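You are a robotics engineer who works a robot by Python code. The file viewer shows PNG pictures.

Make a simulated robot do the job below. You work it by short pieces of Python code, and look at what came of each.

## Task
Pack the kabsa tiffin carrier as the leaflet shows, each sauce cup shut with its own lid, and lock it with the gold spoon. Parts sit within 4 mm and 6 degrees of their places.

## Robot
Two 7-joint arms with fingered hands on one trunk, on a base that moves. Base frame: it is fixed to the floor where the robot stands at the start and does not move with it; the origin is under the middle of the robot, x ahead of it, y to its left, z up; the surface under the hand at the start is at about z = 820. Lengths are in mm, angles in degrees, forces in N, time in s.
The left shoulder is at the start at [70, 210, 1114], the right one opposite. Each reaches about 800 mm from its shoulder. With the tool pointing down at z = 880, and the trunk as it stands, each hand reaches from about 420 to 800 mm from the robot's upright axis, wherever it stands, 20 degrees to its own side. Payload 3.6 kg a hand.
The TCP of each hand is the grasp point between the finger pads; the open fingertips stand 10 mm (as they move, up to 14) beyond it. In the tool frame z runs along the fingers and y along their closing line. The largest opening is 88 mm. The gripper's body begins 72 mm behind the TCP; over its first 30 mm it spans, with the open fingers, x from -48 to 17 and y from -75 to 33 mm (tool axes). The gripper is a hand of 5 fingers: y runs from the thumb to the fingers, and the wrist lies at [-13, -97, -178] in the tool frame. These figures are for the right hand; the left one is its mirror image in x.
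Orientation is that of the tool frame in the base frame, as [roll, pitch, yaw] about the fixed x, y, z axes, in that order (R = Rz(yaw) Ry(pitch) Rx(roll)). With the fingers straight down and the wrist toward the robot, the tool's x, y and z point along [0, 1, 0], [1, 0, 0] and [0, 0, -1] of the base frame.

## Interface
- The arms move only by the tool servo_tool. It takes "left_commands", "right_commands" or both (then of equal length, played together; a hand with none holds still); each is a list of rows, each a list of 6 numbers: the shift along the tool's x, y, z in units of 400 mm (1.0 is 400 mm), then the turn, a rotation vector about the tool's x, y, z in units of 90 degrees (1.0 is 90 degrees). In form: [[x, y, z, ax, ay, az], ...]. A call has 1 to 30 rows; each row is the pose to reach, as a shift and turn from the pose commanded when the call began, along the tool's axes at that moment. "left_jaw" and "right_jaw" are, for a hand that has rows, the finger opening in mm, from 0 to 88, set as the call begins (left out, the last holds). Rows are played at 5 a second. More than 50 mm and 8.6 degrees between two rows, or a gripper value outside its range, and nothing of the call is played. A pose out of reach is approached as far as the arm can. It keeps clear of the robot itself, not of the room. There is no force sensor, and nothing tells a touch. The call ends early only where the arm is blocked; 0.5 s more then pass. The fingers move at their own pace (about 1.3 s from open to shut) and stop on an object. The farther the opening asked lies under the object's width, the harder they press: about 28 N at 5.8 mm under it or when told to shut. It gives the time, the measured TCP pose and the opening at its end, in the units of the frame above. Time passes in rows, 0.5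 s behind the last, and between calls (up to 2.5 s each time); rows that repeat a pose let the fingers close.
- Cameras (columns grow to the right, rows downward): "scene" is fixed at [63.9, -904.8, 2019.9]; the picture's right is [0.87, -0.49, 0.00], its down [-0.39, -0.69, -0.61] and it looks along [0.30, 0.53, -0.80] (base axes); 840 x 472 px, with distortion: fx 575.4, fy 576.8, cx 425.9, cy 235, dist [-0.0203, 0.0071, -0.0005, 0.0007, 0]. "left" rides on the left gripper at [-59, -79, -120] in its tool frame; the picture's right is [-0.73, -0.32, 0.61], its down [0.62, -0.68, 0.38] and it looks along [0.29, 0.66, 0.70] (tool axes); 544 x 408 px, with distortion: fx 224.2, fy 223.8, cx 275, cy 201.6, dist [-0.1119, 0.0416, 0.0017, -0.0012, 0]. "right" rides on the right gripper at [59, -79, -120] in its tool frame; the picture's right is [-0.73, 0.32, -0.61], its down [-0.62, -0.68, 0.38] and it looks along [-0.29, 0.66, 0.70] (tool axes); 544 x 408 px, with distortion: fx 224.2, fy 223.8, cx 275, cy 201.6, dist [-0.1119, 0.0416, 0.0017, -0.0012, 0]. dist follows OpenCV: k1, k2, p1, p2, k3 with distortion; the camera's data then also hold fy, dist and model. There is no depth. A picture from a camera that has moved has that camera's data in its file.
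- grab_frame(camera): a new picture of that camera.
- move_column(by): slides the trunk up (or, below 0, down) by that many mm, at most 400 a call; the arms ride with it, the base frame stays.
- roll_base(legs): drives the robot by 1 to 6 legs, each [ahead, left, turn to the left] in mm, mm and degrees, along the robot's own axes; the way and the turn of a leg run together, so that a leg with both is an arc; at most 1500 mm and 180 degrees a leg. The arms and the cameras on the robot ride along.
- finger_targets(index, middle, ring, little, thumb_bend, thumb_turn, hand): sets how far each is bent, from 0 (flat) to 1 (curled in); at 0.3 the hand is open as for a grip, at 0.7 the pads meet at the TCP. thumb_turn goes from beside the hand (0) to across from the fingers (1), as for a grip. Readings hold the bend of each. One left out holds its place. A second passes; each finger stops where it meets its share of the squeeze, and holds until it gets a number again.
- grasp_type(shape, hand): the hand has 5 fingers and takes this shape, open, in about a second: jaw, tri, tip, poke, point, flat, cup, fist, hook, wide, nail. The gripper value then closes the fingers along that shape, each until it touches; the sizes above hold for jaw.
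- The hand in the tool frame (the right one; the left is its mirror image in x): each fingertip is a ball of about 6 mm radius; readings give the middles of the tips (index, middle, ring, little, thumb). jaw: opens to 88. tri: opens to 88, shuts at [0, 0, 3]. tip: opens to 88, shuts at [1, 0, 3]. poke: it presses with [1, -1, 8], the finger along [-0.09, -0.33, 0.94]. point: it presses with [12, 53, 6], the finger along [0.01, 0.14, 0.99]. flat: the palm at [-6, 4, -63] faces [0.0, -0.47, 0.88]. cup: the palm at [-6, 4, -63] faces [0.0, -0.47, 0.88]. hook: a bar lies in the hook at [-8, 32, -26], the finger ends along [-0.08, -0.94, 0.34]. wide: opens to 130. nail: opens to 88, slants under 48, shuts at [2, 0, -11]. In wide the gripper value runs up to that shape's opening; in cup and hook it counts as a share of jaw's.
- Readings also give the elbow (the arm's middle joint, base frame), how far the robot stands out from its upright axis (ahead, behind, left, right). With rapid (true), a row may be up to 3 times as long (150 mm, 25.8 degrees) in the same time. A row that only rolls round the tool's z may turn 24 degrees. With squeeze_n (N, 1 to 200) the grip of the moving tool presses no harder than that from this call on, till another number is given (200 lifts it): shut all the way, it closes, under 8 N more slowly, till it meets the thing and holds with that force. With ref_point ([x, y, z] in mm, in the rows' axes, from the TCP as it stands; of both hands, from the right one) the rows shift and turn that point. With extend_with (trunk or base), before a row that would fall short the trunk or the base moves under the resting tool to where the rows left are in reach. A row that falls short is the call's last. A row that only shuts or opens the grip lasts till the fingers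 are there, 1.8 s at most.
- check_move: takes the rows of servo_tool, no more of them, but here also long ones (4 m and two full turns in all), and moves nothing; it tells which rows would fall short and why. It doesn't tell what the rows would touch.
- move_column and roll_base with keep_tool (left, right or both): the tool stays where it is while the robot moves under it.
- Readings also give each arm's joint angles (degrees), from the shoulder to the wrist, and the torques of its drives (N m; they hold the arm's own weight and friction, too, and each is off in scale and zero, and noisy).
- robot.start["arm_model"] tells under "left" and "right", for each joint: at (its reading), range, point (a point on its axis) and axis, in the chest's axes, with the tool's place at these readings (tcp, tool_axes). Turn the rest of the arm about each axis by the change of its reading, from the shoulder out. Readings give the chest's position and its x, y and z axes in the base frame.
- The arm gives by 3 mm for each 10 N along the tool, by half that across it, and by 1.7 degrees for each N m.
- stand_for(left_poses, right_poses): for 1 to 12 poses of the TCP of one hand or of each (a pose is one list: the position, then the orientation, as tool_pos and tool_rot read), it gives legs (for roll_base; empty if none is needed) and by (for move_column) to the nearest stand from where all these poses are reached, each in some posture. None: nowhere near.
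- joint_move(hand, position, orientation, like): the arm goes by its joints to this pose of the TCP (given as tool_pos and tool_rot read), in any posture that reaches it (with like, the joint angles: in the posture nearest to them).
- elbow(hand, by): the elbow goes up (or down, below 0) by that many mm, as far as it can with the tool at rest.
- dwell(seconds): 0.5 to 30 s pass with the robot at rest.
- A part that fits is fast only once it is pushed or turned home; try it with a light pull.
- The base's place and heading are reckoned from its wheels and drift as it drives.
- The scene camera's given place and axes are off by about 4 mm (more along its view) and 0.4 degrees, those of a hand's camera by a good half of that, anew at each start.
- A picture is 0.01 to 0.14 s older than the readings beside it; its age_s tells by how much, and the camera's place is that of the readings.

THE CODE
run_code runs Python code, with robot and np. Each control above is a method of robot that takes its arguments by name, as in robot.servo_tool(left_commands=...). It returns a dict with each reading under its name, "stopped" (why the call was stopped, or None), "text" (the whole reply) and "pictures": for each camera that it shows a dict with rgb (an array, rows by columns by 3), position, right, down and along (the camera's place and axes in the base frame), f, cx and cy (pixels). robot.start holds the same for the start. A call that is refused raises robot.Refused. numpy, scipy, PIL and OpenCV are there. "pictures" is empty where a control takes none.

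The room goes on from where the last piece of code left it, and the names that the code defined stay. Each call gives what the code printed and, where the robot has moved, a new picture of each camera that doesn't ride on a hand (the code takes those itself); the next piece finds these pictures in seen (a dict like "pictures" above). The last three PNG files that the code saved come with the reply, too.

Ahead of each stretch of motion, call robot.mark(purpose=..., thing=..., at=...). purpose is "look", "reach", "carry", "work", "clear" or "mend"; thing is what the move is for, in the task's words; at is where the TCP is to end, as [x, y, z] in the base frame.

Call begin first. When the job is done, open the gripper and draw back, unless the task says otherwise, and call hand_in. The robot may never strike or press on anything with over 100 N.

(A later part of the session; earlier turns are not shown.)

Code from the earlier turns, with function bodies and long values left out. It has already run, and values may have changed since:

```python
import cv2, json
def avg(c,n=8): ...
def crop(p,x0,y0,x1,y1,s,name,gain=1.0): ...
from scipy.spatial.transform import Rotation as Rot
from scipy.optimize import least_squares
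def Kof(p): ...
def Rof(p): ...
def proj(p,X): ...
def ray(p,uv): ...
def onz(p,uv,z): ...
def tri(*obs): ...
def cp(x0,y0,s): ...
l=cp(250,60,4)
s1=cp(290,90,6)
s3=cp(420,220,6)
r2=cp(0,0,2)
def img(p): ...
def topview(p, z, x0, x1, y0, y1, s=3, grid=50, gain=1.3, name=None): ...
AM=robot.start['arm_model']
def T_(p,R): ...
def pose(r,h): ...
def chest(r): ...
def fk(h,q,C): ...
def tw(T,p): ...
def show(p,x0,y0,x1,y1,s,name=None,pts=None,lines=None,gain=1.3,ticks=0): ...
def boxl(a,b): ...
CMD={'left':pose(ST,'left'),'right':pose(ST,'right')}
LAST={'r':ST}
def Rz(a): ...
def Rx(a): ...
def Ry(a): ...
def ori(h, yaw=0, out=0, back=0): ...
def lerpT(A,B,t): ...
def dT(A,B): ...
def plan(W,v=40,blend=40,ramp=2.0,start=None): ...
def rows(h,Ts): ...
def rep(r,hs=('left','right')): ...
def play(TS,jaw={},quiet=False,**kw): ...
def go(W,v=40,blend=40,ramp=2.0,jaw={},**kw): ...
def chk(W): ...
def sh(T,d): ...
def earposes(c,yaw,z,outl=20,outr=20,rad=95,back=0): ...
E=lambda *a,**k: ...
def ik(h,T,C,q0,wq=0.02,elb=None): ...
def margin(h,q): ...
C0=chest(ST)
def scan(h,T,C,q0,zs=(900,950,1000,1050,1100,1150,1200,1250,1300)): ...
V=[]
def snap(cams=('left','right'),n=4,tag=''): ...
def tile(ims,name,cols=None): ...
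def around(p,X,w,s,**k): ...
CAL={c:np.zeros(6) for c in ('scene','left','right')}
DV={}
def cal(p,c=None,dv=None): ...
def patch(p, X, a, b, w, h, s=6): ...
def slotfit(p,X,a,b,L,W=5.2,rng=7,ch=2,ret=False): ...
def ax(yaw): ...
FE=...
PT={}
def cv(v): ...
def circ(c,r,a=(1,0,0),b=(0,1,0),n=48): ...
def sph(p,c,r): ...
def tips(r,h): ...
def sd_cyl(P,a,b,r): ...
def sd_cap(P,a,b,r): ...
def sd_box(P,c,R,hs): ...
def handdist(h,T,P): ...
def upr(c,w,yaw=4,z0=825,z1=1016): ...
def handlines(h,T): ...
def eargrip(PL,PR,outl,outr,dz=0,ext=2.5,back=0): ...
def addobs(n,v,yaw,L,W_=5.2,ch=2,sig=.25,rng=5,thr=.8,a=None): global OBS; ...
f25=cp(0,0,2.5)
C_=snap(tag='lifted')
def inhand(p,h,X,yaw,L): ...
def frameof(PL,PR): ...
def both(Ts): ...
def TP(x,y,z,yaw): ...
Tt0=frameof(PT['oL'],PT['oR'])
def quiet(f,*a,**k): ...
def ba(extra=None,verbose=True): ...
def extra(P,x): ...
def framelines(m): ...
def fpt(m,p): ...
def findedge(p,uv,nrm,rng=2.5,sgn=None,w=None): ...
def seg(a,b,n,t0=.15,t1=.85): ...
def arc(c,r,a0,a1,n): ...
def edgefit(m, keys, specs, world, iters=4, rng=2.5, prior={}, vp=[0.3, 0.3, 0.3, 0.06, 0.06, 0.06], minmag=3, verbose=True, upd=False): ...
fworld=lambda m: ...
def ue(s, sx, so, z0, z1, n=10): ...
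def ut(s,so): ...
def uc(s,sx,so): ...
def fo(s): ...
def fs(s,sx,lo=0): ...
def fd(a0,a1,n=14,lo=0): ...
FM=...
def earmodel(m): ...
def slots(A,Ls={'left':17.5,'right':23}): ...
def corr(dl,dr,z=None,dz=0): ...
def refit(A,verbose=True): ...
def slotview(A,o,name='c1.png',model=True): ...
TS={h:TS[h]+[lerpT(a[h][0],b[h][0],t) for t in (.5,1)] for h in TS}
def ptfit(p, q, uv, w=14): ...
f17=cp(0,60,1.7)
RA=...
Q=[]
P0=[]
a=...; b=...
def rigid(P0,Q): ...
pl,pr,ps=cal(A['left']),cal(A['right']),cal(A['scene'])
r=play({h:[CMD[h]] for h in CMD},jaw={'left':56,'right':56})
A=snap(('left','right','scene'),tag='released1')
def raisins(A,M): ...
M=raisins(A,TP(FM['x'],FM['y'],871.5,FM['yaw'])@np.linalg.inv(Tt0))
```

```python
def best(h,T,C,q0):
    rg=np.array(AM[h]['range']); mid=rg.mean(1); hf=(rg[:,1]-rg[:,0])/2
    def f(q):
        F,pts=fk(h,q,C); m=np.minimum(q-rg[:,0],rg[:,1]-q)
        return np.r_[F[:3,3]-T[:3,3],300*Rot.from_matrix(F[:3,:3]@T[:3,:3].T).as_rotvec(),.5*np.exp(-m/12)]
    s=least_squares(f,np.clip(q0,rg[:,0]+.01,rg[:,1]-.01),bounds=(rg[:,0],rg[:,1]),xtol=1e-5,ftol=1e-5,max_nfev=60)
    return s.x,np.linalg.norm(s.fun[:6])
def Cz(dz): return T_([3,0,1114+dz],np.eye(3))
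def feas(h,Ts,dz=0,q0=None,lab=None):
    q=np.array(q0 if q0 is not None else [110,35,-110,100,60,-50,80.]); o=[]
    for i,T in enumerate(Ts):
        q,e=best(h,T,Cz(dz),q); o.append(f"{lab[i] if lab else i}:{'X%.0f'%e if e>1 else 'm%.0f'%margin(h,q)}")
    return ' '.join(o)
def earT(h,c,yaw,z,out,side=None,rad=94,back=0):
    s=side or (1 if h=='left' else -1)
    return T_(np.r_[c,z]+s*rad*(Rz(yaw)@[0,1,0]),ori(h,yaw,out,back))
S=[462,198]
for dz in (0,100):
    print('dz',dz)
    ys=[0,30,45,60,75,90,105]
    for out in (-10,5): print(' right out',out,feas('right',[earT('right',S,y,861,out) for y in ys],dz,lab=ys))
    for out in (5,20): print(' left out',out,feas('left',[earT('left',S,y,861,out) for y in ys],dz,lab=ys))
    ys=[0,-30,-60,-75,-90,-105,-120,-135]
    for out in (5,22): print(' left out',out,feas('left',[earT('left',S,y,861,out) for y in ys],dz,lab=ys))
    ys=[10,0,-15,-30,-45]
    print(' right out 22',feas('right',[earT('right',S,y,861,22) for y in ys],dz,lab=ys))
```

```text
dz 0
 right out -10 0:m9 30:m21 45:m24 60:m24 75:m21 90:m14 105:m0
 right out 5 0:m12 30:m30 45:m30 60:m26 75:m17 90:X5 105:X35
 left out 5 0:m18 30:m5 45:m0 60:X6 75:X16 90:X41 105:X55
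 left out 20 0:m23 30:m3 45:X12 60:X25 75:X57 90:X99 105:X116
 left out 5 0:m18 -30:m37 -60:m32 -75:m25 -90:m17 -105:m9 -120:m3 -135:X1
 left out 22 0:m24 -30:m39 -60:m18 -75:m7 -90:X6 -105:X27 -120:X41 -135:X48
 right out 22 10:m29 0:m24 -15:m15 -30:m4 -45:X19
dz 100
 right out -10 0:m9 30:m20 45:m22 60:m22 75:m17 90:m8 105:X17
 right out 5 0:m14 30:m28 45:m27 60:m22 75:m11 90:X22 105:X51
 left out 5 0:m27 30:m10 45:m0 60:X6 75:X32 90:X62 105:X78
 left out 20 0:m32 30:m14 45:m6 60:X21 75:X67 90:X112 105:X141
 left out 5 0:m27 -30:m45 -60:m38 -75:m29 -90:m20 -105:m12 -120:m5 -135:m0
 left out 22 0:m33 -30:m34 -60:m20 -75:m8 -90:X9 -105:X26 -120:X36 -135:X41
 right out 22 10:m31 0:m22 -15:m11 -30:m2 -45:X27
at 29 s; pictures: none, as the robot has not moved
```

```python
S=[452,194]
for dz in (0,50):
    ys=[25,60,90,100,105,110,115]
    for out in (-15,-22): print(dz,' right out',out,feas('right',[earT('right',S,y,861,out) for y in ys],dz,lab=ys))
    ys=[35,25,0,-30,-60,-70,-75,-80]
    for out in (15,22): print(dz,' left out',out,feas('left',[earT('left',S,y,861,out) for y in ys],dz,lab=ys))
UL=upr(fpt(FM,[0,92.2,0])[:2],16,z1=1020); UR=upr(fpt(FM,[0,-92.2,0])[:2],22,z1=1020)
def armclear(h,q,C,P):
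    F,pts=fk(h,q,C); return min(sd_cap(P,pts[3],pts[5],47).min(),sd_cap(P,pts[1],pts[3],55).min(),(np.linalg.norm(P-pts[3],axis=1)-70).min())
g=eargrip(PT['tL'],PT['tR'],20,-18)
for h in g:
    print(h)
    for z in (1050,1100,1150,1200):
        q,e=ik(h,g[h],C0,[100,30,-100,80,60,-50,70],wq=.002,elb=z); print(z,np.round(q),round(e,1),fk(h,q,C0)[1][3],round(armclear(h,q,C0,np.r_[UL,UR])))
print(LAST['r']['left_elbow'],LAST['r']['right_elbow'])
```

```text
0  right out -15 25:m15 60:m24 90:m18 100:m14 105:m11 110:m7 115:m3
0  right out -22 25:m12 60:m21 90:m19 100:m17 105:m15 110:m13 115:m10
0  left out 15 35:X3 25:m4 0:m19 -30:m41 -60:m25 -70:m20 -75:m17 -80:m14
0  left out 22 35:X6 25:m4 0:m21 -30:m29 -60:m16 -70:m12 -75:m9 -80:m6
50  right out -15 25:m17 60:m22 90:m15 100:m12 105:m8 110:m4 115:X3
50  right out -22 25:m12 60:m20 90:m18 100:m15 105:m13 110:m11 115:m8
50  left out 15 35:m4 25:m8 0:m22 -30:m44 -60:m28 -70:m22 -75:m18 -80:m15
50  left out 22 35:m4 25:m9 0:m25 -30:m43 -60:m21 -70:m14 -75:m10 -80:m7
left
1050 [ 76.  31. -83.  69.  63. -47.  55.] 0.0 [ 341.8  341.5 1050. ] 155
1100 [  89.   30. -106.   69.   75.  -36.   61.] 0.0 [ 350.3  338.2 1100. ] 155
1150 [ 101.   24. -130.   69.   90.  -23.   65.] 0.0 [ 357.9  314.8 1149.9] 154
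1200 [ 108.   17. -147.   69.  110.  -13.   59.] 0.0 [ 361.8  283.9 1180.9] 152
right
1050 [ 77.   5. -80.  49.  37. -71.  40.] 0.0 [ 371.7 -210.3 1050.1] -18
1100 [  89.    4. -108.   49.   60.  -61.   49.] 0.0 [ 378.  -206.8 1100. ] 11
1150 [ 101.   -4. -142.   49.   91.  -46.   54.] 0.0 [ 373.7 -171.6 1149.9] 45
1200 [ 103.   -6. -147.   49.   96.  -44.   54.] 0.2 [ 371.8 -163.3 1156. ] 50
[319.9, 389.1, 1123.6] [220.0, -480.3, 1118.8]
at 29 s; pictures: none, as the robot has not moved
```

```python
LF_TL=tri((cv(0),r2(1099,332)),(cv(2),r2(645,183)),(cv(16),f25(1010,301)),(cv(15),f25(981,80)))
LF_BL=tri((cv(0),r2(972,524)),(cv(2),r2(398,464))); LF_BR=tri((cv(0),r2(1205,795)),(cv(2),r2(700,646)))
print(LF_TL,LF_BL,LF_BR)
WALL=onz(cv(0),[s1(820,63),s1(1420,655),r2(1355,700)],820); print(WALL)
CUP={'red':tri((cv(1),l(769,541)),(cv(2),r(324,659)) if callable(r) else (cv(2),cp(0,0,5)(324,659)))[0],'yellow':tri((cv(1),l(1000,1213)),(cv(0),s1(392,636)),(cv(4),f25(523,970)))[0],'green':tri((cv(0),s3(815,868)),(cv(2),r2(651,657)))[0]}
print(CUP)
a5=cp(418,149,8); rr=cp(0,0,5)
HG=[tri((cv(2),rr(762,738)),(cv(1),l(872,272)))[0],tri((cv(2),rr(905,632)),(cv(1),l(735,195)))[0]]; print(HG)
def tincloud(T,h=46):
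    P=[circ([0,0,z],77,n=72) for z in np.r_[np.arange(1,-h,-12),-h]]+[np.array([[x,s*y,1] for s in (1,-1) for x in np.linspace(-17,17,7) for y in np.linspace(80,103,5)])]
    return tw(T,np.concatenate(P))
def cylcloud(c,r,z0,z1): return np.concatenate([circ([c[0],c[1],z],r,n=24) for z in np.linspace(z0,z1,5)])
u_=LF_BR[0]-LF_BL[0]; v_=LF_TL[0]-LF_BL[0]
OBJ={'upr':np.r_[UL,UR],'orange':tincloud(TP(FM['x'],FM['y'],872.9,FM['yaw'])),'teal':tincloud(frameof(PT['tL'],PT['tR']),40),'blue':tincloud(frameof(PT['bL'],PT['bR']),44),
 'leaf':np.array([LF_BL[0]+a*u_+b*v_ for a in np.linspace(0,1,45) for b in np.linspace(0,1,30)]),
 'wall':np.array([[np.interp(y,WALL[::-1,1],WALL[::-1,0]),y,z] for y in np.arange(-650,360,15) for z in np.arange(820,1300,15)]),
 'handle':np.concatenate([circ(HG[0]+(HG[1]-HG[0])*t,11,(0,1,0),(0,0,1),12) for t in np.linspace(0,1,10)])}
for k,c in CUP.items(): OBJ[k]=cylcloud(c,19.5,820,857)
def fingerdist(h,T,P,gap,shape='tip'):
    Q=(P-T[:3,3])@T[:3,:3]
    if h=='left': Q=Q*[-1,1,1]
    g=gap/2+6; kn=24+.42*g
    d={'thumb':min(sd_cap(Q,[0,-40,-85],[0,-22-.5*g,-45],14).min(),sd_cap(Q,[0,-22-.5*g,-45],[0,-10-.85*g,-18],9).min(),sd_cap(Q,[0,-10-.85*g,-18],[0,-g,2.5],7).min())}
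    def fing(x0,x1,z1=4): return min(sd_cap(Q,[x0,22,-66],[(x0+x1)/2,kn,-30],8).min(),sd_cap(Q,[(x0+x1)/2,kn,-30],[x1,g,z1],6.5).min())
    if shape=='tip':
        d['index']=fing(10,0); d['curl']=min(sd_box(Q,np.array([-8,14,-48]),np.eye(3),np.array([8,24,26])).min(),sd_box(Q,np.array([-28,10,-54]),np.eye(3),np.array([14,24,24])).min())
    else:
        d['index']=fing(10,5); d['middle']=fing(-8,-9)
        if shape=='tri': d['curl']=sd_box(Q,np.array([-28,10,-54]),np.eye(3),np.array([14,24,24])).min()
        else: d['ring']=min(fing(-24,-23,1),fing(-40,-36,-12))
    return d
def clear(h,Ts,gap=56,skip=(),shape='tip',q0=None,C=None,objs=None):
    out=[]
    for i,T in enumerate(Ts):
        b=(999,'')
        for n,P in (objs or OBJ).items():
            if n in skip: continue
            P=P[np.linalg.norm(P-T[:3,3],axis=1)<300]
            if not len(P): continue
            for k,v in {**handdist(h,T,P),**fingerdist(h,T,P,gap,shape)}.items():
                if v<b[0]: b=(v,f'{k}/{n}')
        out.append(f'{b[0]:.0f}:{b[1]}' if b[0]<25 else '.')
    print(h,' '.join(out))
st={h:sh(CMD[h],[0,0,40]) for h in CMD}
pre=eargrip(PT['tL'],PT['tR'],20,-15,dz=38,ext=0.5)
W={'left':[sh(st['left'],[0,35,70]),T_([560,105,1000],ori('left',4,24)),sh(pre['left'],[0,0,60]),pre['left']],
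   'right':[sh(st['right'],[0,-15,140]),T_([600,-130,1060],ori('right',4,5)),sh(pre['right'],[0,0,75]),pre['right']]}
TS=plan(W,v=45,blend=45,start=st); print(len(TS['left']))
for h in TS: clear(h,TS[h])
g=eargrip(PT['tL'],PT['tR'],20,-15,dz=1,ext=.5)
for h in TS: clear(h,[g[h]],gap=46); clear(h,[g[h]],gap=34,skip=['teal'])
```

```text
(array([ 745.7, -252.9, 1083.5]), array([0.5, 2.6, 1.9, 2.4])) (array([ 596.4, -262.3,  822.7]), array([1.1, 1.1])) (array([ 623.4, -681.5,  824.7]), array([0.2, 0.2]))
[[ 771.3  352.7  820. ]
 [ 809.1 -139.3  820. ]
 [ 847.3 -677.4  820. ]]
{'red': array([581.9, -26. , 854.6]), 'yellow': array([393. ,  71.5, 854.3]), 'green': array([ 569.5, -577.8,  848.9])}
[array([ 635.4, -120.7,  878.2]), array([ 705. , -122. ,  879.7])]
13
left 14:curl/upr 21:thumb/upr . . . . . . . . . . .
right 6:palm/upr 9:palm/upr 16:index/upr 19:thumb/upr . . . . . . . . .
left 5:thumb/teal
left 6:thumb/blue
right 5:thumb/teal
right 21:curl/handle
at 29 s; pictures: none, as the robot has not moved
```

```python
robot.mark(purpose='clear',thing='orange rice tin',at=st['right'][:3,3].tolist())
r=robot.move_column(by=40); LAST['r']=r
for h in CMD: CMD[h]=st[h].copy()
rep(r)
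pre=eargrip(PT['tL'],PT['tR'],20,-15,dz=38,ext=0.5)
robot.mark(purpose='reach',thing='teal stew tin',at=g['right'][:3,3].tolist())
c=robot.check_move(left_commands=rows('left',TS['left']),right_commands=rows('right',TS['right'])); print(c['text'])
if 'every row' in c['text']:
    r=play(TS,jaw={'left':50,'right':50})
    print(r['right_elbow'],armclear('right',r['right_joint angles'],chest(r),OBJ['upr']))
    A=snap(('left','right','scene'),tag='pre teal')
    for h,n in (('left','c1.png'),('right','c2.png')):
        p=cal(A[h]); show(p,0,0,544,408,2.5,n,pts=[PT[k] for k in PT if k[0] in 'bth'],lines=[sph(p,t,6) for hh in ('left','right') for t in tips(r,hh)[[0,4]]])
```

```text
t 29.7 stopped None chest [3.4, -0.9, 1152.5]
  left [460.5  24.6 911.4] err [1.8 0.3 0. ] [0.0, -0.0, 0.13] gap 57.3 q [96.0, 40.0, -116.0, 128.0, 31.0, -56.0, 126.0]
  right [ 470.3 -164.4  912.3] err [-0.2  0.1  0.7] [0.09, 0.19, 0.0] gap 58.1 q [98.0, 66.0, -116.0, 127.0, 48.0, -42.0, 85.0]
every row is in reach
left fingertips at the last pose, as now bent (base frame): [[725.0, 120.0, 896.0], [687.0, 139.0, 934.0], [683.0, 154.0, 935.0], [681.0, 165.0, 938.0], [656.0, 116.0, 897.0]]
right fingertips at the last pose, as now bent (base frame): [[737.0, -65.0, 895.0], [700.0, -63.0, 939.0], [697.0, -75.0, 950.0], [697.0, -82.0, 957.0], [668.0, -69.0, 897.0]]
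t 33.6 stopped None chest [5.2, 1.0, 1155.7]
  left [691.6 119.  898.2] err [ 1.3  0.6 -0.6] [-0.09, -0.19, -0.12] gap 49.2 q [95.0, 28.0, -118.0, 69.0, 80.0, -30.0, 65.0]
  right [703.3 -66.8 899.7] err [ 0.5 -0.4  0.9] [0.09, 0.2, 0.06] gap 49.3 q [94.0, 5.0, -118.0, 52.0, 69.0, -55.0, 53.0]
[380.0, -209.5, 1159.3] 57.712416447254896
at 34 s; pictures: scene, c1.png, c2.png
```

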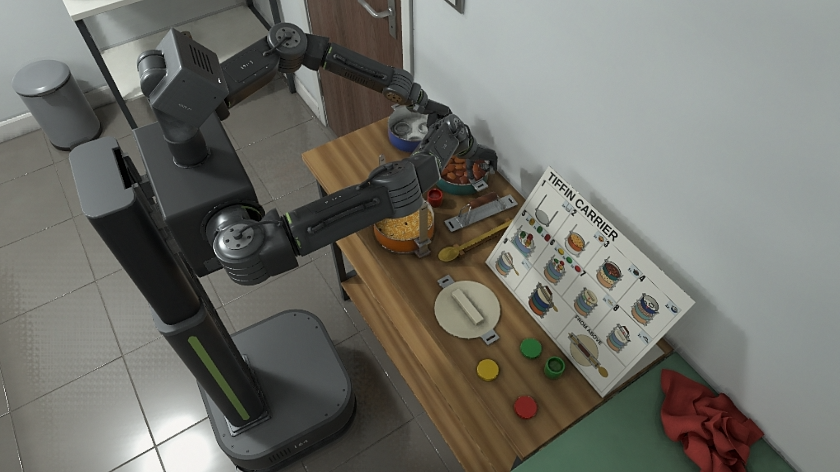

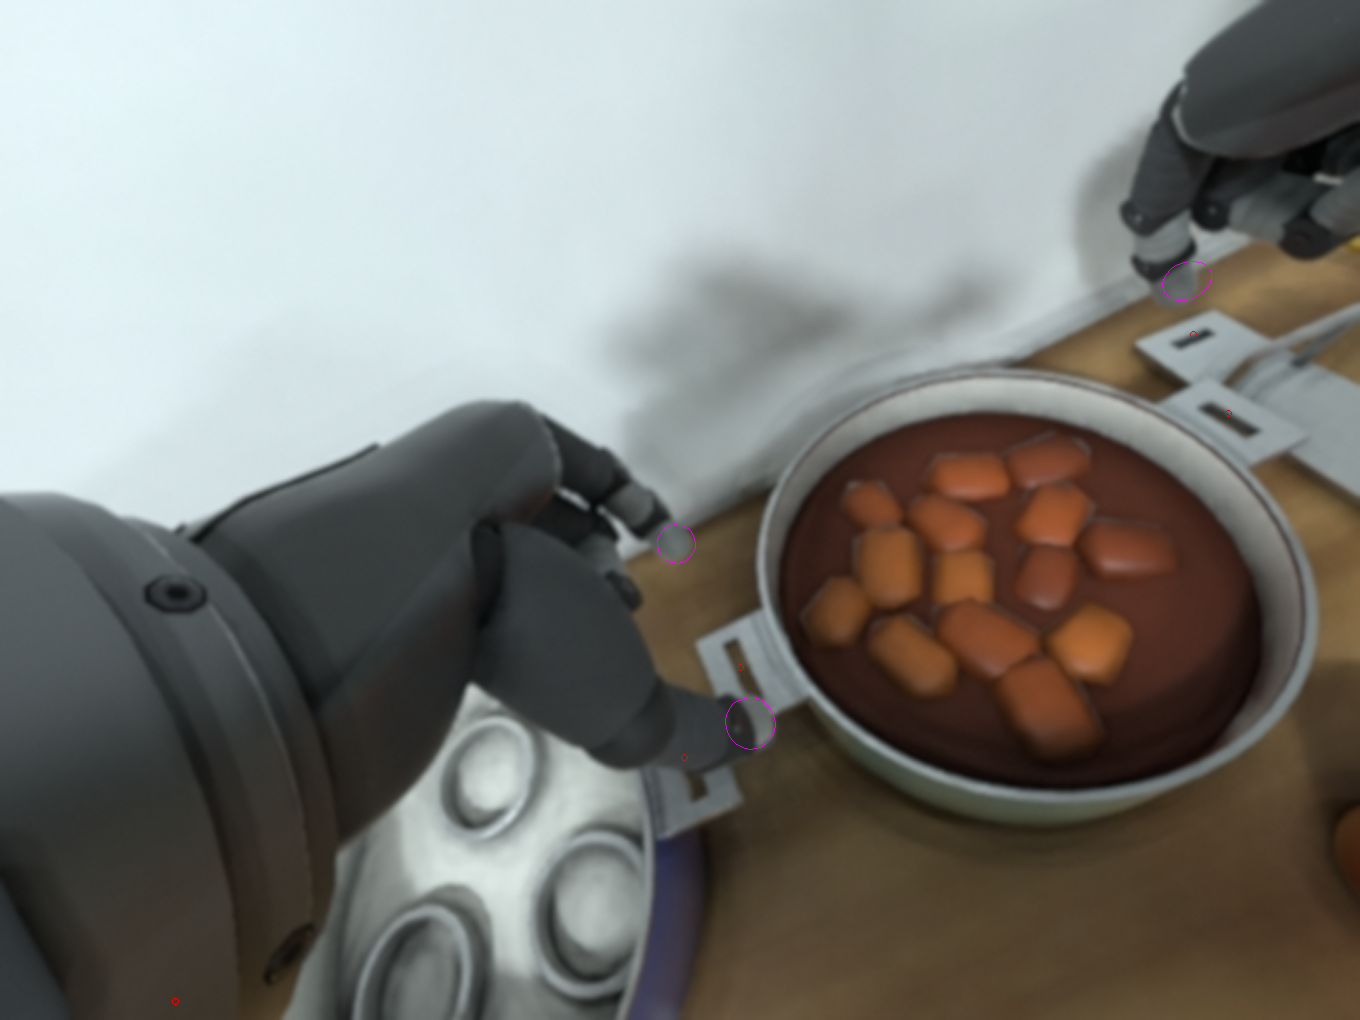

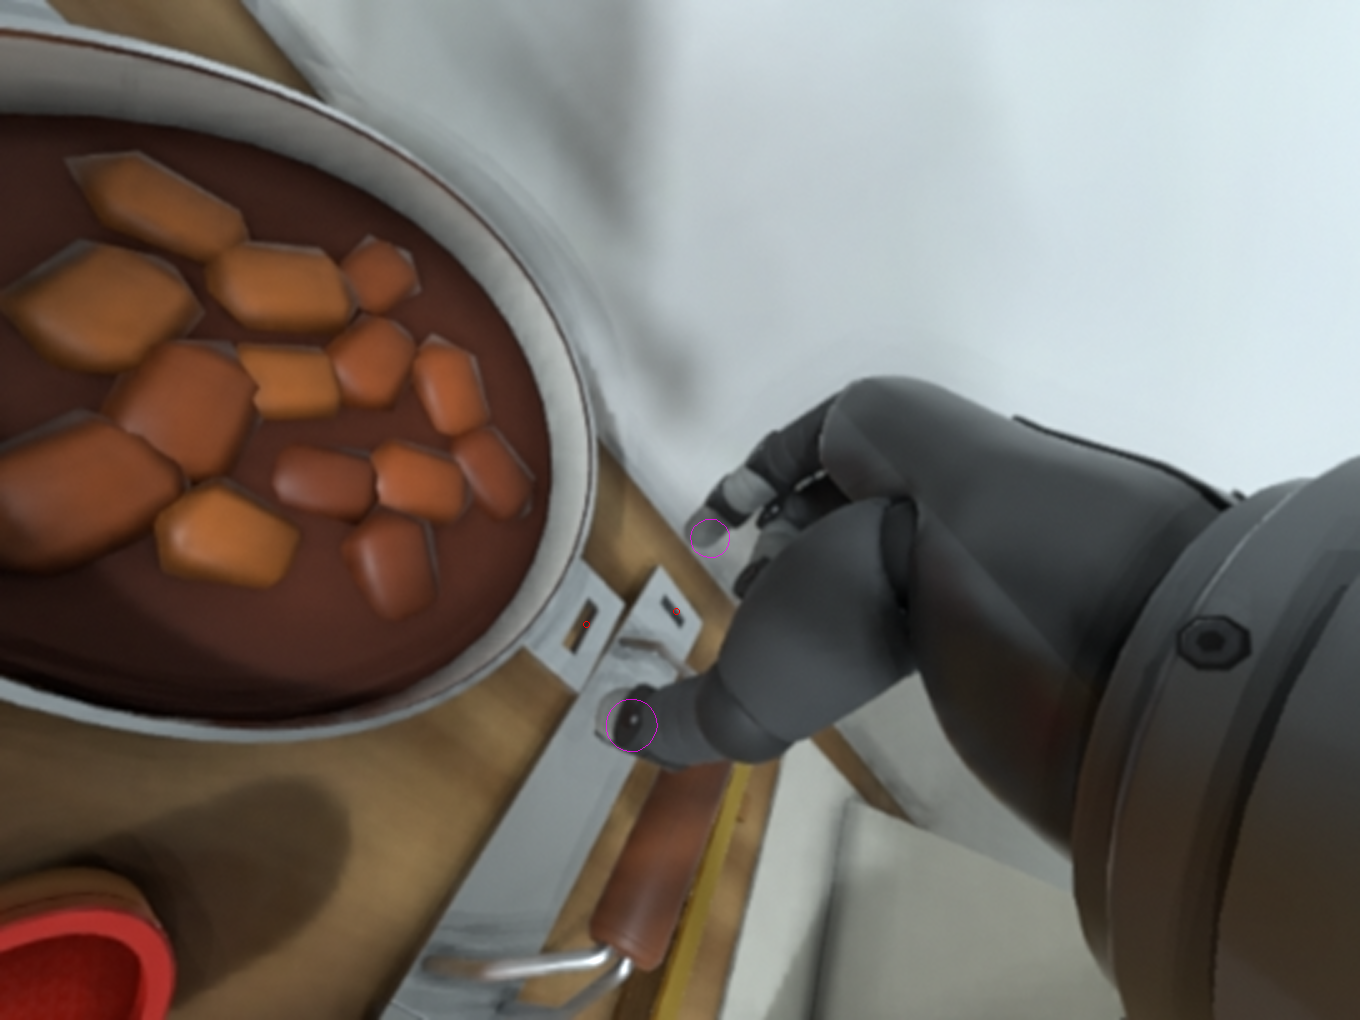

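```python
a,b=A['left']['id'],A['right']['id']
for v,ns in ((a,'tL tR hF'),(b,'tR hF')):
    for n in ns.split(): addobs(n,v,FE[n][1],FE[n][2])
print()
DVkeep={v:d.copy() for v,d in DV.items()}
quiet(ba,extra); print({c:np.round(CAL[c],2).tolist() for c in CAL},{k:np.round(PT[k],1).tolist() for k in ('tL','tR','bL','bR','hN','hF','cL','cR')})
OFF={'left':np.array([.8,.6,-.2]),'right':np.array([.5,.2,0.])}   # measured minus commanded, on average
g=eargrip(PT['tL'],PT['tR'],20,-15,dz=1.3,ext=0.0)
g={h:sh(g[h],-OFF[h]) for h in g}
r=go({h:[g[h]] for h in g},v=14)
A=snap(tag='at teal')
ims=[around(cal(A[h]),pose(r,h)[:3,3],130,5,lines=[sph(cal(A[h]),t,6) for t in tips(r,h)[[0,4]]],gain=1.5) for h in ('left','right')]
r=play({h:[CMD[h]]*1 for h in g},jaw={'left':0,'right':0},squeeze_n=16)
print(r['left_fingertips'][::4],r['right_fingertips'][::4],r['right_elbow'],armclear('right',r['right_joint angles'],chest(r),OBJ['upr']))
B=snap(tag='gripped teal')
ims+=[around(cal(B[h]),pose(r,h)[:3,3],130,5,gain=1.5) for h in ('left','right')]
tile(ims,'c1.png',2)
tile([around(cal(B['left']),PT['tR'],100,7,gain=1.5),show(cal(B['right']),0,0,144,144,5,gain=1.5)],'c2.png')
```

```text
tL v28 0.83 [-0.5 -0.3  0. ] ; tR v28 0.99 [-1.9  1.9  0. ] ; hF v28 0.99 [-1.7  2.1  0. ] ; tR v29 0.98 [-1.8  1.4  0. ] ; hF v29 0.99 [-1.9  2.3  0. ] ; 
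{'scene': [-0.93, 1.75, 4.65, -0.2, 0.08, 0.05], 'left': [1.15, -1.0, 0.12, 0.07, 0.01, -0.39], 'right': [-0.97, 0.78, 4.79, -0.16, -0.13, -0.06]} {'tL': [690.4, 117.2, 859.3], 'tR': [702.3, -66.7, 859.3], 'bL': [655.3, 325.8, 863.2], 'bR': [668.7, 142.0, 863.2], 'hN': [580.3, -119.5, 823.4], 'hF': [764.5, -126.4, 823.3], 'cL': [478.9, -261.2, 822.8], 'cR': [491.4, -445.2, 822.9]}
t 35.0 stopped None chest [4.5, 1.3, 1151.3]
  left [690.8 115.5 862. ] err [ 1.2 -1.1  1.2] [-0.09, -0.19, 0.06] gap 49.2 q [92.0, 26.0, -120.0, 67.0, 78.0, -26.0, 68.0]
  right [700.5 -68.  861.9] err [-1.3 -1.1  1.3] [-0.01, 0.19, 0.24] gap 49.3 q [90.0, 4.0, -118.0, 50.0, 67.0, -53.0, 55.0]
t 36.8 stopped None chest [4.4, 1.1, 1151.3]
  left [690.5 115.4 861.6] err [ 0.9 -1.2  0.8] [0.31, -0.07, 0.03] gap 28.1 q [92.0, 26.0, -120.0, 67.0, 78.0, -26.0, 68.0]
  right [700.4 -68.5 861.9] err [-1.4 -1.6  1.3] [-0.01, 0.19, 0.24] gap 26.6 q [90.0, 4.0, -118.0, 50.0, 67.0, -53.0, 55.0]
[[-1.8, 16.6, 3.4], [0.3, -24.7, 2.7]] [[1.3, 20.0, 4.1], [0.7, -21.3, 3.2]] [380.8, -205.8, 1137.3] 30.95723841827764
at 37 s; pictures: scene, c1.png, c2.png
```

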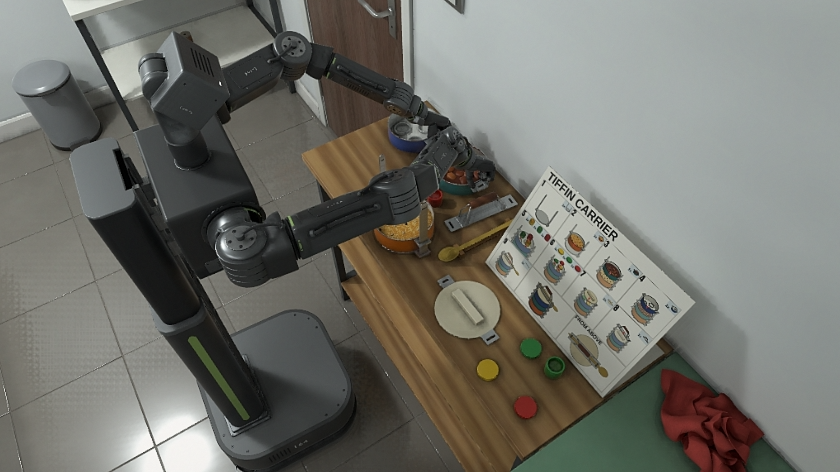

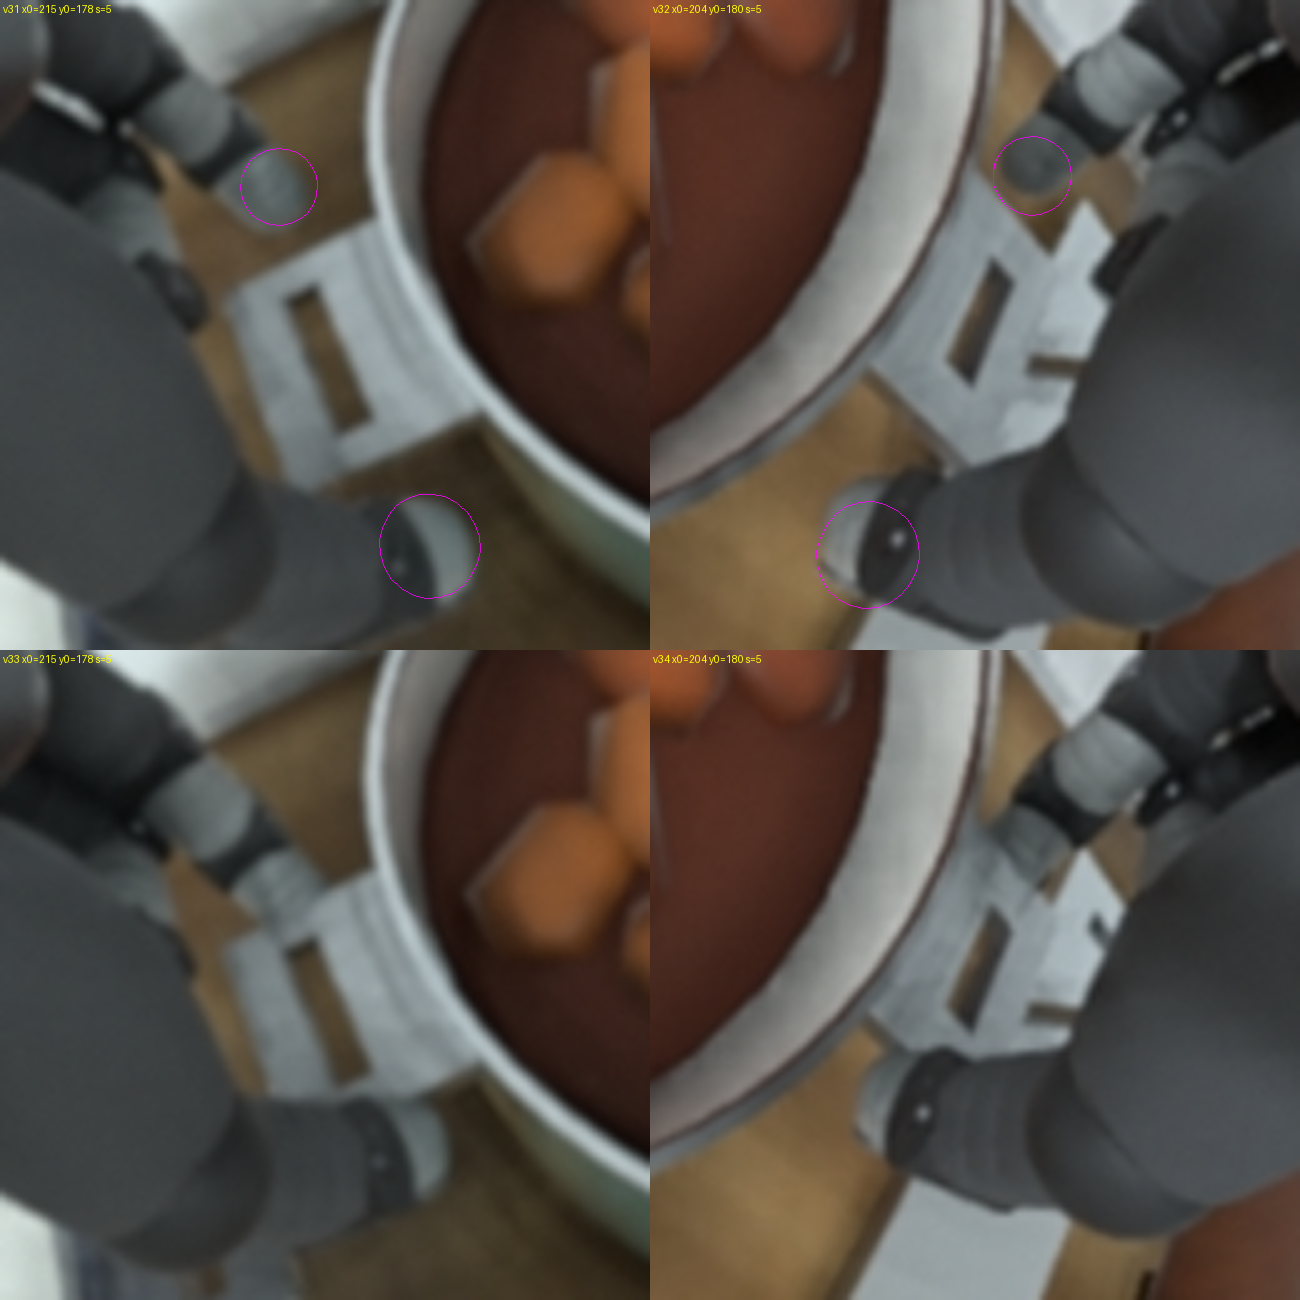

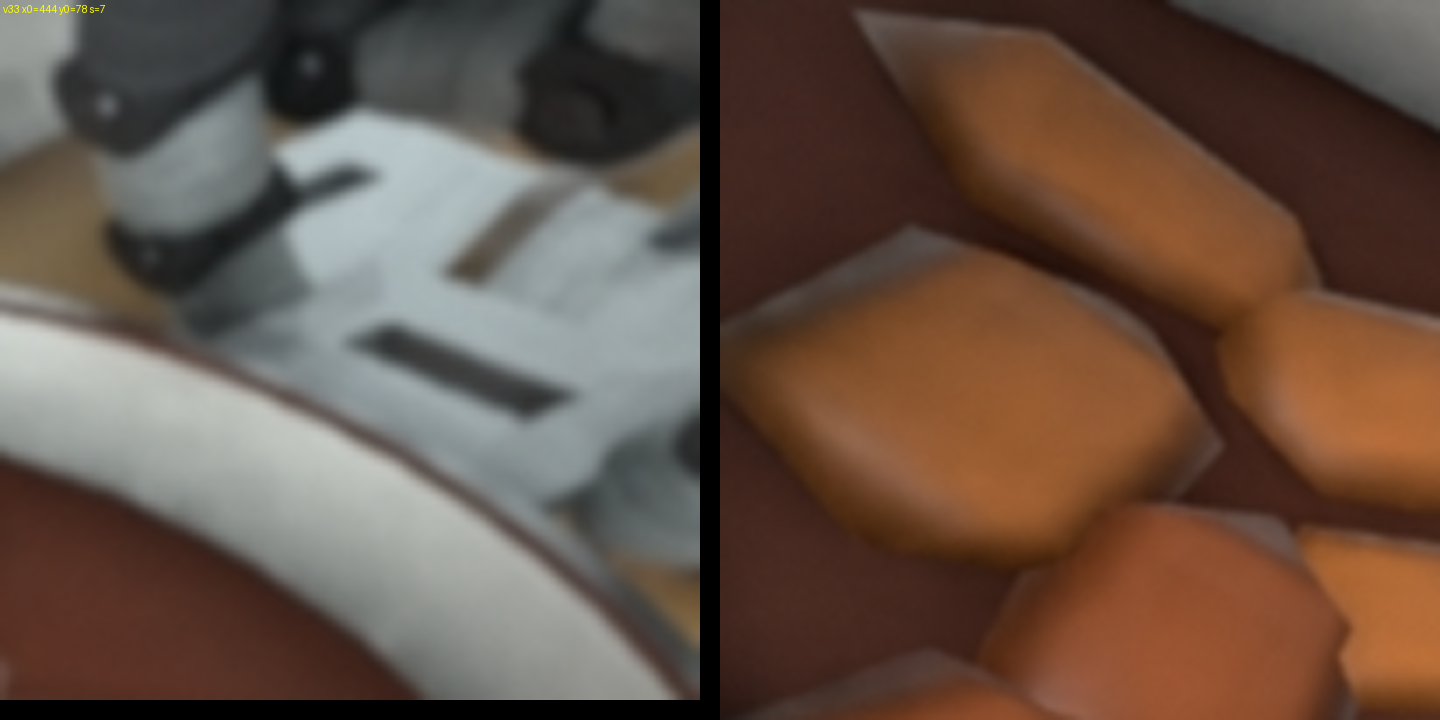

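```python
robot.mark(purpose='carry',thing='teal stew tin',at=[490,110,861])
G0={h:CMD[h].copy() for h in CMD}
r=go({h:[sh(G0[h],[0,-0.5,16])] for h in G0},v=7)
C_=snap(tag='lifted teal')
print([ptfit(B['left'],C_['left'],uv) for uv in ((290,245),(330,222),(400,260))],[ptfit(B['right'],C_['right'],uv) for uv in ((262,243),(170,200))])
print(r['left_fingertips'][::4],r['right_fingertips'][::4])
Tt0=frameof(PT['tL'],PT['tR']); REL={h:np.linalg.inv(Tt0)@G0[h] for h in G0}
x0,y0,z0=Tt0[:3,3]; S=[452,194]
Ts=[TP(x0-3,y0,935,4),TP(575,105,945,14),TP(S[0]+8,S[1]-6,915,24),TP(*S,z0+6,25)]
TS=plan(both(Ts),v=30,blend=[30,60,30,0],ramp=3); print(len(TS['left']))
for h in TS: clear(h,TS[h],gap=34,skip=['teal'])
from scipy.spatial import cKDTree
def partclear(Ts,cloud,skip):
    o=[]
    for T in Ts:
        t=cKDTree(tw(T,cloud)); b=min((t.query(P)[0].min(),n) for n,P in OBJ.items() if n not in skip); o.append(f'{b[0]:.0f}:{b[1]}')
    print(*o)
partclear([T@np.linalg.inv(REL['left']) for T in TS['left']],tincloud(np.eye(4),40),['teal'])
print(robot.check_move(left_commands=rows('left',TS['left']),right_commands=rows('right',TS['right']))['text'])
```

```text
t 38.1 stopped None chest [5.9, 1.4, 1155.4]
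  left [691.8 116.2 877.9] err [2.2 0.1 1.1] [0.11, -0.09, 0.03] gap 27.2 q [94.0, 26.0, -120.0, 68.0, 78.0, -27.0, 68.0]
  right [703.1 -68.2 876.7] err [ 1.3 -0.8  0.1] [0.09, 0.2, 0.34] gap 25.6 q [92.0, 4.0, -119.0, 52.0, 68.0, -54.0, 55.0]
[(array([ 0.2, -0.8]), 0.98), (array([0.6, 0. ]), 0.99), (array([-0.4,  0.6]), 1.0)] [(array([0.4, 0.8]), 0.9), (array([1. , 0.2]), 1.0)]
[[-1.1, 17.9, 3.3], [0.1, -23.2, 2.0]] [[-1.5, 19.1, 3.9], [-0.1, -20.6, 1.4]]
17
left 15:thumb/blue . . . . . . . . . . . . . . . .
right . . . . . . . . . . 16:flange/upr 17:flange/upr 22:palm/upr . . . .
17:blue 24:wall 27:wall 36:blue 33:blue 35:blue 36:blue 36:blue 35:blue 32:blue 29:blue 31:blue 41:blue 39:yellow 39:yellow 39:yellow 40:yellow
every row is in reach
left fingertips at the last pose, as now bent (base frame): [[431.0, 283.0, 864.0], [402.0, 297.0, 910.0], [393.0, 309.0, 910.0], [387.0, 319.0, 911.0], [393.0, 267.0, 865.0]]
right fingertips at the last pose, as now bent (base frame): [[509.0, 116.0, 864.0], [486.0, 115.0, 917.0], [490.0, 103.0, 925.0], [492.0, 95.0, 932.0], [472.0, 101.0, 865.0]]
at 38 s; pictures: scene
```

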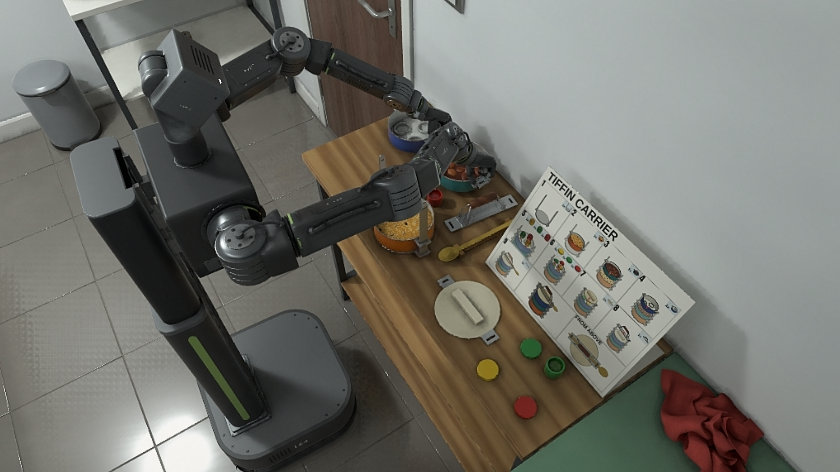

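```python
Ts=[TP(x0-3,y0,945,4),TP(580,125,962,14),TP(S[0]+8,S[1],920,24),TP(*S,z0+6,25)]
TS=plan(both(Ts),v=30,blend=[30,60,30,0],ramp=3)
fin=both([TP(*S,z0+3,25),TP(*S,z0+.5,25)]); TS={h:TS[h]+fin[h] for h in TS}
for h in TS: clear(h,TS[h],gap=34,skip=['teal'])
c=robot.check_move(left_commands=rows('left',TS['left']),right_commands=rows('right',TS['right']))['text']; print(c[:60])
if 'every row' in c:
    r=play(TS)
    A=snap(('left','right','scene'),tag='teal down')
    print([ptfit(B['left'],A['left'],uv) for uv in ((290,245),(330,222),(400,260))],[ptfit(B['right'],A['right'],uv) for uv in ((262,243),(170,200))])
    print(r['left_fingertips'][::4],r['right_fingertips'][::4],r['right_elbow'],armclear('right',r['right_joint angles'],chest(r),OBJ['upr']))
    tile([show(cal(A[h]),0,0,544,408,1.7) for h in ('left','right')],'c1.png',2)
```

```text
left 15:thumb/blue . . . . . . . . . . . . . . . . . . .
right . . . . . . . . . . . . . . . . . . . .
every row is in reach
left fingertips at the last pose, as n
t 42.7 stopped None chest [3.2, 2.2, 1152.2]
  left [413.8 277.1 862.5] err [1.3 0.4 1.2] [0.07, -0.38, -0.16] gap 27.3 q [96.0, 84.0, -128.0, 138.0, 22.0, -54.0, 112.0]
  right [491.  112.2 862.1] err [0.5 2.1 1. ] [0.22, -0.0, -0.17] gap 25.7 q [90.0, -2.0, -111.0, 92.0, 48.0, -72.0, 79.0]
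[(array([ 1.2, -0.4]), 1.0), (array([ 0.6, -1.8]), 0.94), (array([-2., -6.]), 0.92)] [(array([0.8, 0.4]), 0.84), (array([0.8, 1.6]), 0.98)]
[[-1.1, 17.9, 3.3], [-1.3, -22.9, 2.1]] [[-1.1, 19.7, 2.5], [-1.0, -20.7, 2.4]] [374.2, -173.1, 1140.6] 33.020989077993576
at 43 s; pictures: scene, c1.png
```

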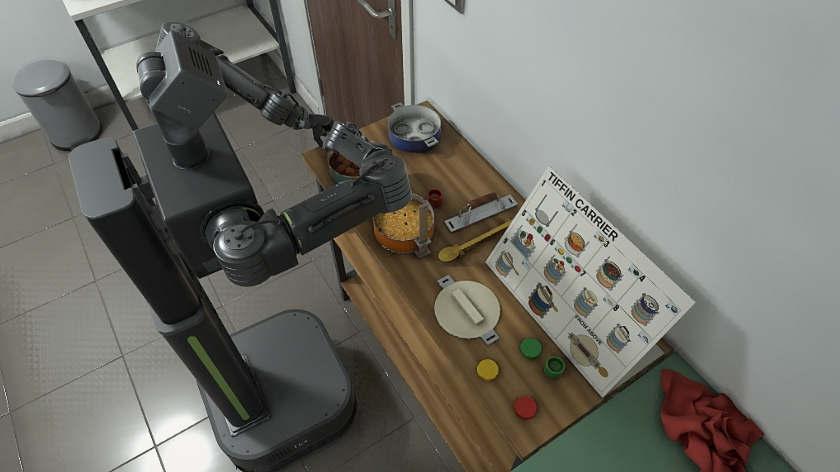

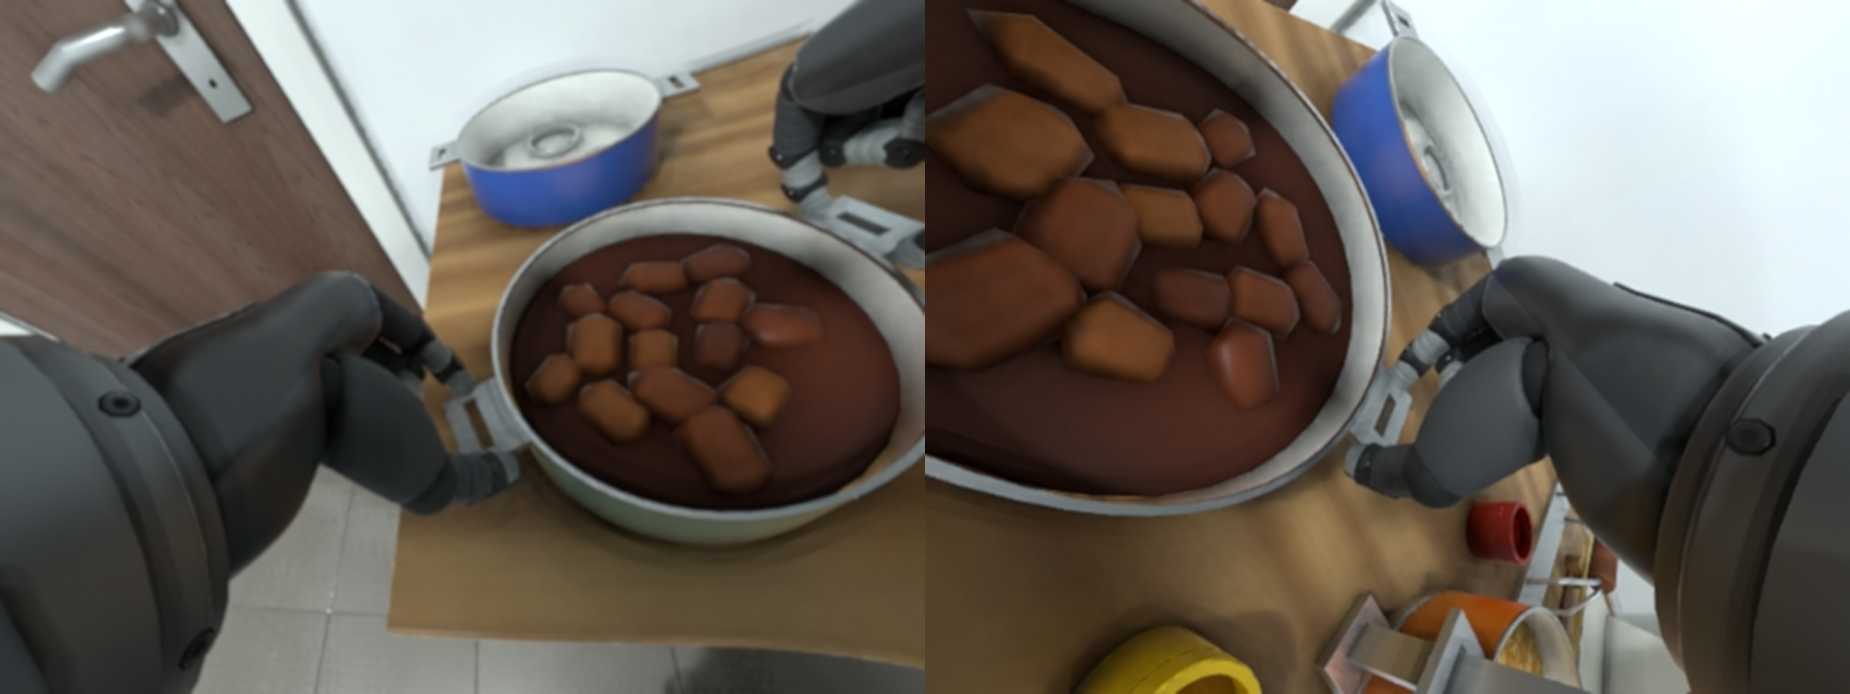

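```python
def armpath(h,Ts,elb=None,objs=('upr',),dz=0):
    r=LAST['r']; C=sh(chest(r),[0,0,dz]); q=np.array(r[h+'_joint angles']); o=[]; P=np.concatenate([OBJ[k] for k in objs]); ez=r[h+'_elbow'][2]+dz if elb is None else elb
    for T in Ts:
        q,e=ik(h,T,C,q,wq=.002,elb=ez); o.append(f"[a{armclear(h,q,C,P):.0f} h{min(handdist(h,T,P).values()):.0f} m{margin(h,q):.0f}{' X%.0f'%e if e>1 else ''} e{fk(h,q,C)[1][3,2]:.0f}]")
    print(h,*o)
for cs in ([(452,194)]*6,[(452,194),(452,210),(452,222),(450,222),(446,212),(444,205)]):
    Ts=[TP(*c,z0+.5,y)@REL['right'] for c,y in zip(cs,(25,41,57,73,89,105))]
    armpath('right',Ts); armpath('right',Ts,elb=1190); armpath('right',Ts,elb=1100)
```

```text
right [a31 h42 m9 e1141] [a9 h15 m22 e1141] [a-8 h2 m24 e1141] [a-9 h5 m21 e1141] [a-3 h26 m15 e1141] [a9 h56 m5 e1140]
right [a38 h42 m17 e1190] [a15 h15 m18 e1190] [a-0 h2 m18 e1190] [a0 h5 m14 e1190] [a11 h26 m4 e1190] [a12 h56 m0 e1149]
right [a27 h42 m2 e1100] [a5 h15 m16 e1100] [a-14 h2 m26 e1100] [a-17 h5 m23 e1100] [a-13 h26 m18 e1100] [a-7 h56 m10 e1100]
right [a31 h42 m9 e1141] [a14 h29 m21 e1141] [a4 h29 m18 e1141] [a2 h32 m15 e1141] [a4 h39 m12 e1141] [a12 h60 m4 e1140]
right [a38 h42 m17 e1190] [a23 h29 m15 e1190] [a17 h29 m12 e1190] [a17 h32 m8 e1190] [a20 h39 m0 e1188] [a17 h60 m0 e1150]
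right [a27 h42 m2 e1100] [a9 h29 m16 e1100] [a-5 h29 m21 e1100] [a-10 h32 m18 e1100] [a-9 h39 m15 e1100] [a-4 h60 m8 e1100]
at 43 s; pictures: none, as the robot has not moved
```

```python
print(onz(cv(4),[f25(0,850),f25(0,876),f25(480,1015),f25(480,362),f25(200,660)],820))
ys=(25,41,57,73,89,100,106)
cs=[(452,194),(438,212),(428,224),(424,226),(424,222),(426,216),(428,212)]
Ts=[TP(*c,z0+.5,y)@REL['right'] for c,y in zip(cs,ys)]
armpath('right',Ts); armpath('right',Ts,elb=1190); armpath('right',Ts,dz=40);armpath('right',Ts,dz=40,elb=1220)
ys=[0,-30,-60,-70,-75,-80,-90,-100]
for dz in (40,80):
  for out in (12,21): print(dz,' left out',out,feas('left',[earT('left',(426,216),y,861,out) for y in ys],dz,lab=ys))
```

```text
[[343.7 315.8 820. ]
 [337.4 306.4 820. ]
 [365.9  76.6 820. ]
 [765.9 352.8 820. ]
 [441.6 323.  820. ]]
right [a31 h42 m9 e1141] [a23 h38 m21 e1141] [a14 h35 m19 e1141] [a7 h36 m16 e1141] [a7 h43 m12 e1141] [a11 h54 m8 e1141] [a15 h62 m5 e1141]
right [a38 h42 m17 e1190] [a32 h38 m15 e1190] [a25 h35 m13 e1190] [a21 h36 m10 e1190] [a25 h43 m4 e1190] [a25 h54 m0 e1173] [a22 h62 m0 e1158]
right [a37 h42 m15 e1181] [a30 h38 m17 e1181] [a23 h35 m15 e1181] [a18 h36 m12 e1181] [a21 h43 m7 e1180] [a27 h54 m0 e1179] [a26 h62 m0 e1164]
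right [a43 h42 m12 e1220] [a37 h38 m11 e1220] [a32 h35 m8 e1220] [a29 h36 m4 e1220] [a31 h43 m0 e1207] [a27 h54 m0 e1179] [a26 h62 m0 e1164]
40  left out 12 0:m18 -30:m38 -60:m29 -70:m25 -75:m22 -80:m20 -90:m15 -100:m10
40  left out 21 0:m22 -30:m36 -60:m19 -70:m16 -75:m13 -80:m11 -90:m5 -100:m0
80  left out 12 0:m22 -30:m41 -60:m33 -70:m27 -75:m24 -80:m21 -90:m16 -100:m11
80  left out 21 0:m26 -30:m45 -60:m24 -70:m17 -75:m14 -80:m11 -90:m6 -100:m1
at 43 s; pictures: none, as the robot has not moved
```

```python
robot.mark(purpose='clear',thing='teal stew tin',at=[430,335,935])
L0p=CMD['left'].copy()
TS=plan({'left':[sh(L0p,[0,5,35]),T_([455,350,950],ori('left',-15,21))]},v=35,blend=20)
r=play({'left':[L0p]*2+TS['left']},jaw={'left':54})
robot.mark(purpose='work',thing='teal stew tin (half turn)',at=[520,228,861])
r=robot.elbow(hand='right',by=45); LAST['r']=r; rep(r); print(r['right_elbow'])
ys=(41,57); cs=[(438,212),(428,224)]
ys=(25,41,57,73,89,97); cs=[(452,194),(438,212),(428,224),(424,226),(424,222),(426,218)]
from scipy.interpolate import PchipInterpolator as PC
fc=PC(ys,np.array(cs)); k=np.r_[.3,.7,np.ones(10),.7,.3]; yy=25+np.cumsum(k)/k.sum()*72
TURN=[TP(*fc(y),z0+.3,y)@REL['right'] for y in yy]
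armpath('right',TURN[::2])
print(robot.check_move(right_commands=rows('right',TURN))['text'])
A=snap(('right',),tag='before turn'); print([ptfit(B['right'],A['right'],uv) for uv in ((262,243),(170,200))])
```

```text
t 46.5 stopped None chest [3.2, 2.4, 1152.2]
  left [455.2 351.5 949.9] err [ 0.2  1.5 -0.1] [-0.29, 0.08, 0.2] gap 53.6 q [105.0, 91.0, -112.0, 110.0, 107.0, -45.0, 3.0]
t 47.3 stopped None chest [3.0, 2.7, 1152.2]
  left [455.3 351.3 949.8] err [ 0.3  1.3 -0.2] [-0.22, -0.04, 0.24] gap 53.6 q [105.0, 90.0, -112.0, 110.0, 107.0, -45.0, 3.0]
  right [490.9 112.1 862. ] err [0.4 2.  0.9] [0.13, -0.05, -0.17] gap 24.7 q [100.0, -6.0, -122.0, 92.0, 55.0, -64.0, 86.0]
[371.5, -150.9, 1193.1]
right [a38 h42 m16 e1193] [a34 h39 m15 e1193] [a29 h36 m14 e1193] [a24 h34 m12 e1193] [a22 h36 m10 e1193] [a24 h40 m5 e1193] [a26 h49 m0 e1184]
every row is in reach
right fingertips at the last pose, as now bent (base frame): [[517.0, 248.0, 858.0], [512.0, 226.0, 911.0], [524.0, 225.0, 919.0], [533.0, 225.0, 926.0], [521.0, 208.0, 859.0]]
[(array([1., 1.]), 0.97), (array([1. , 1.2]), 0.98)]
at 47 s; pictures: scene
```

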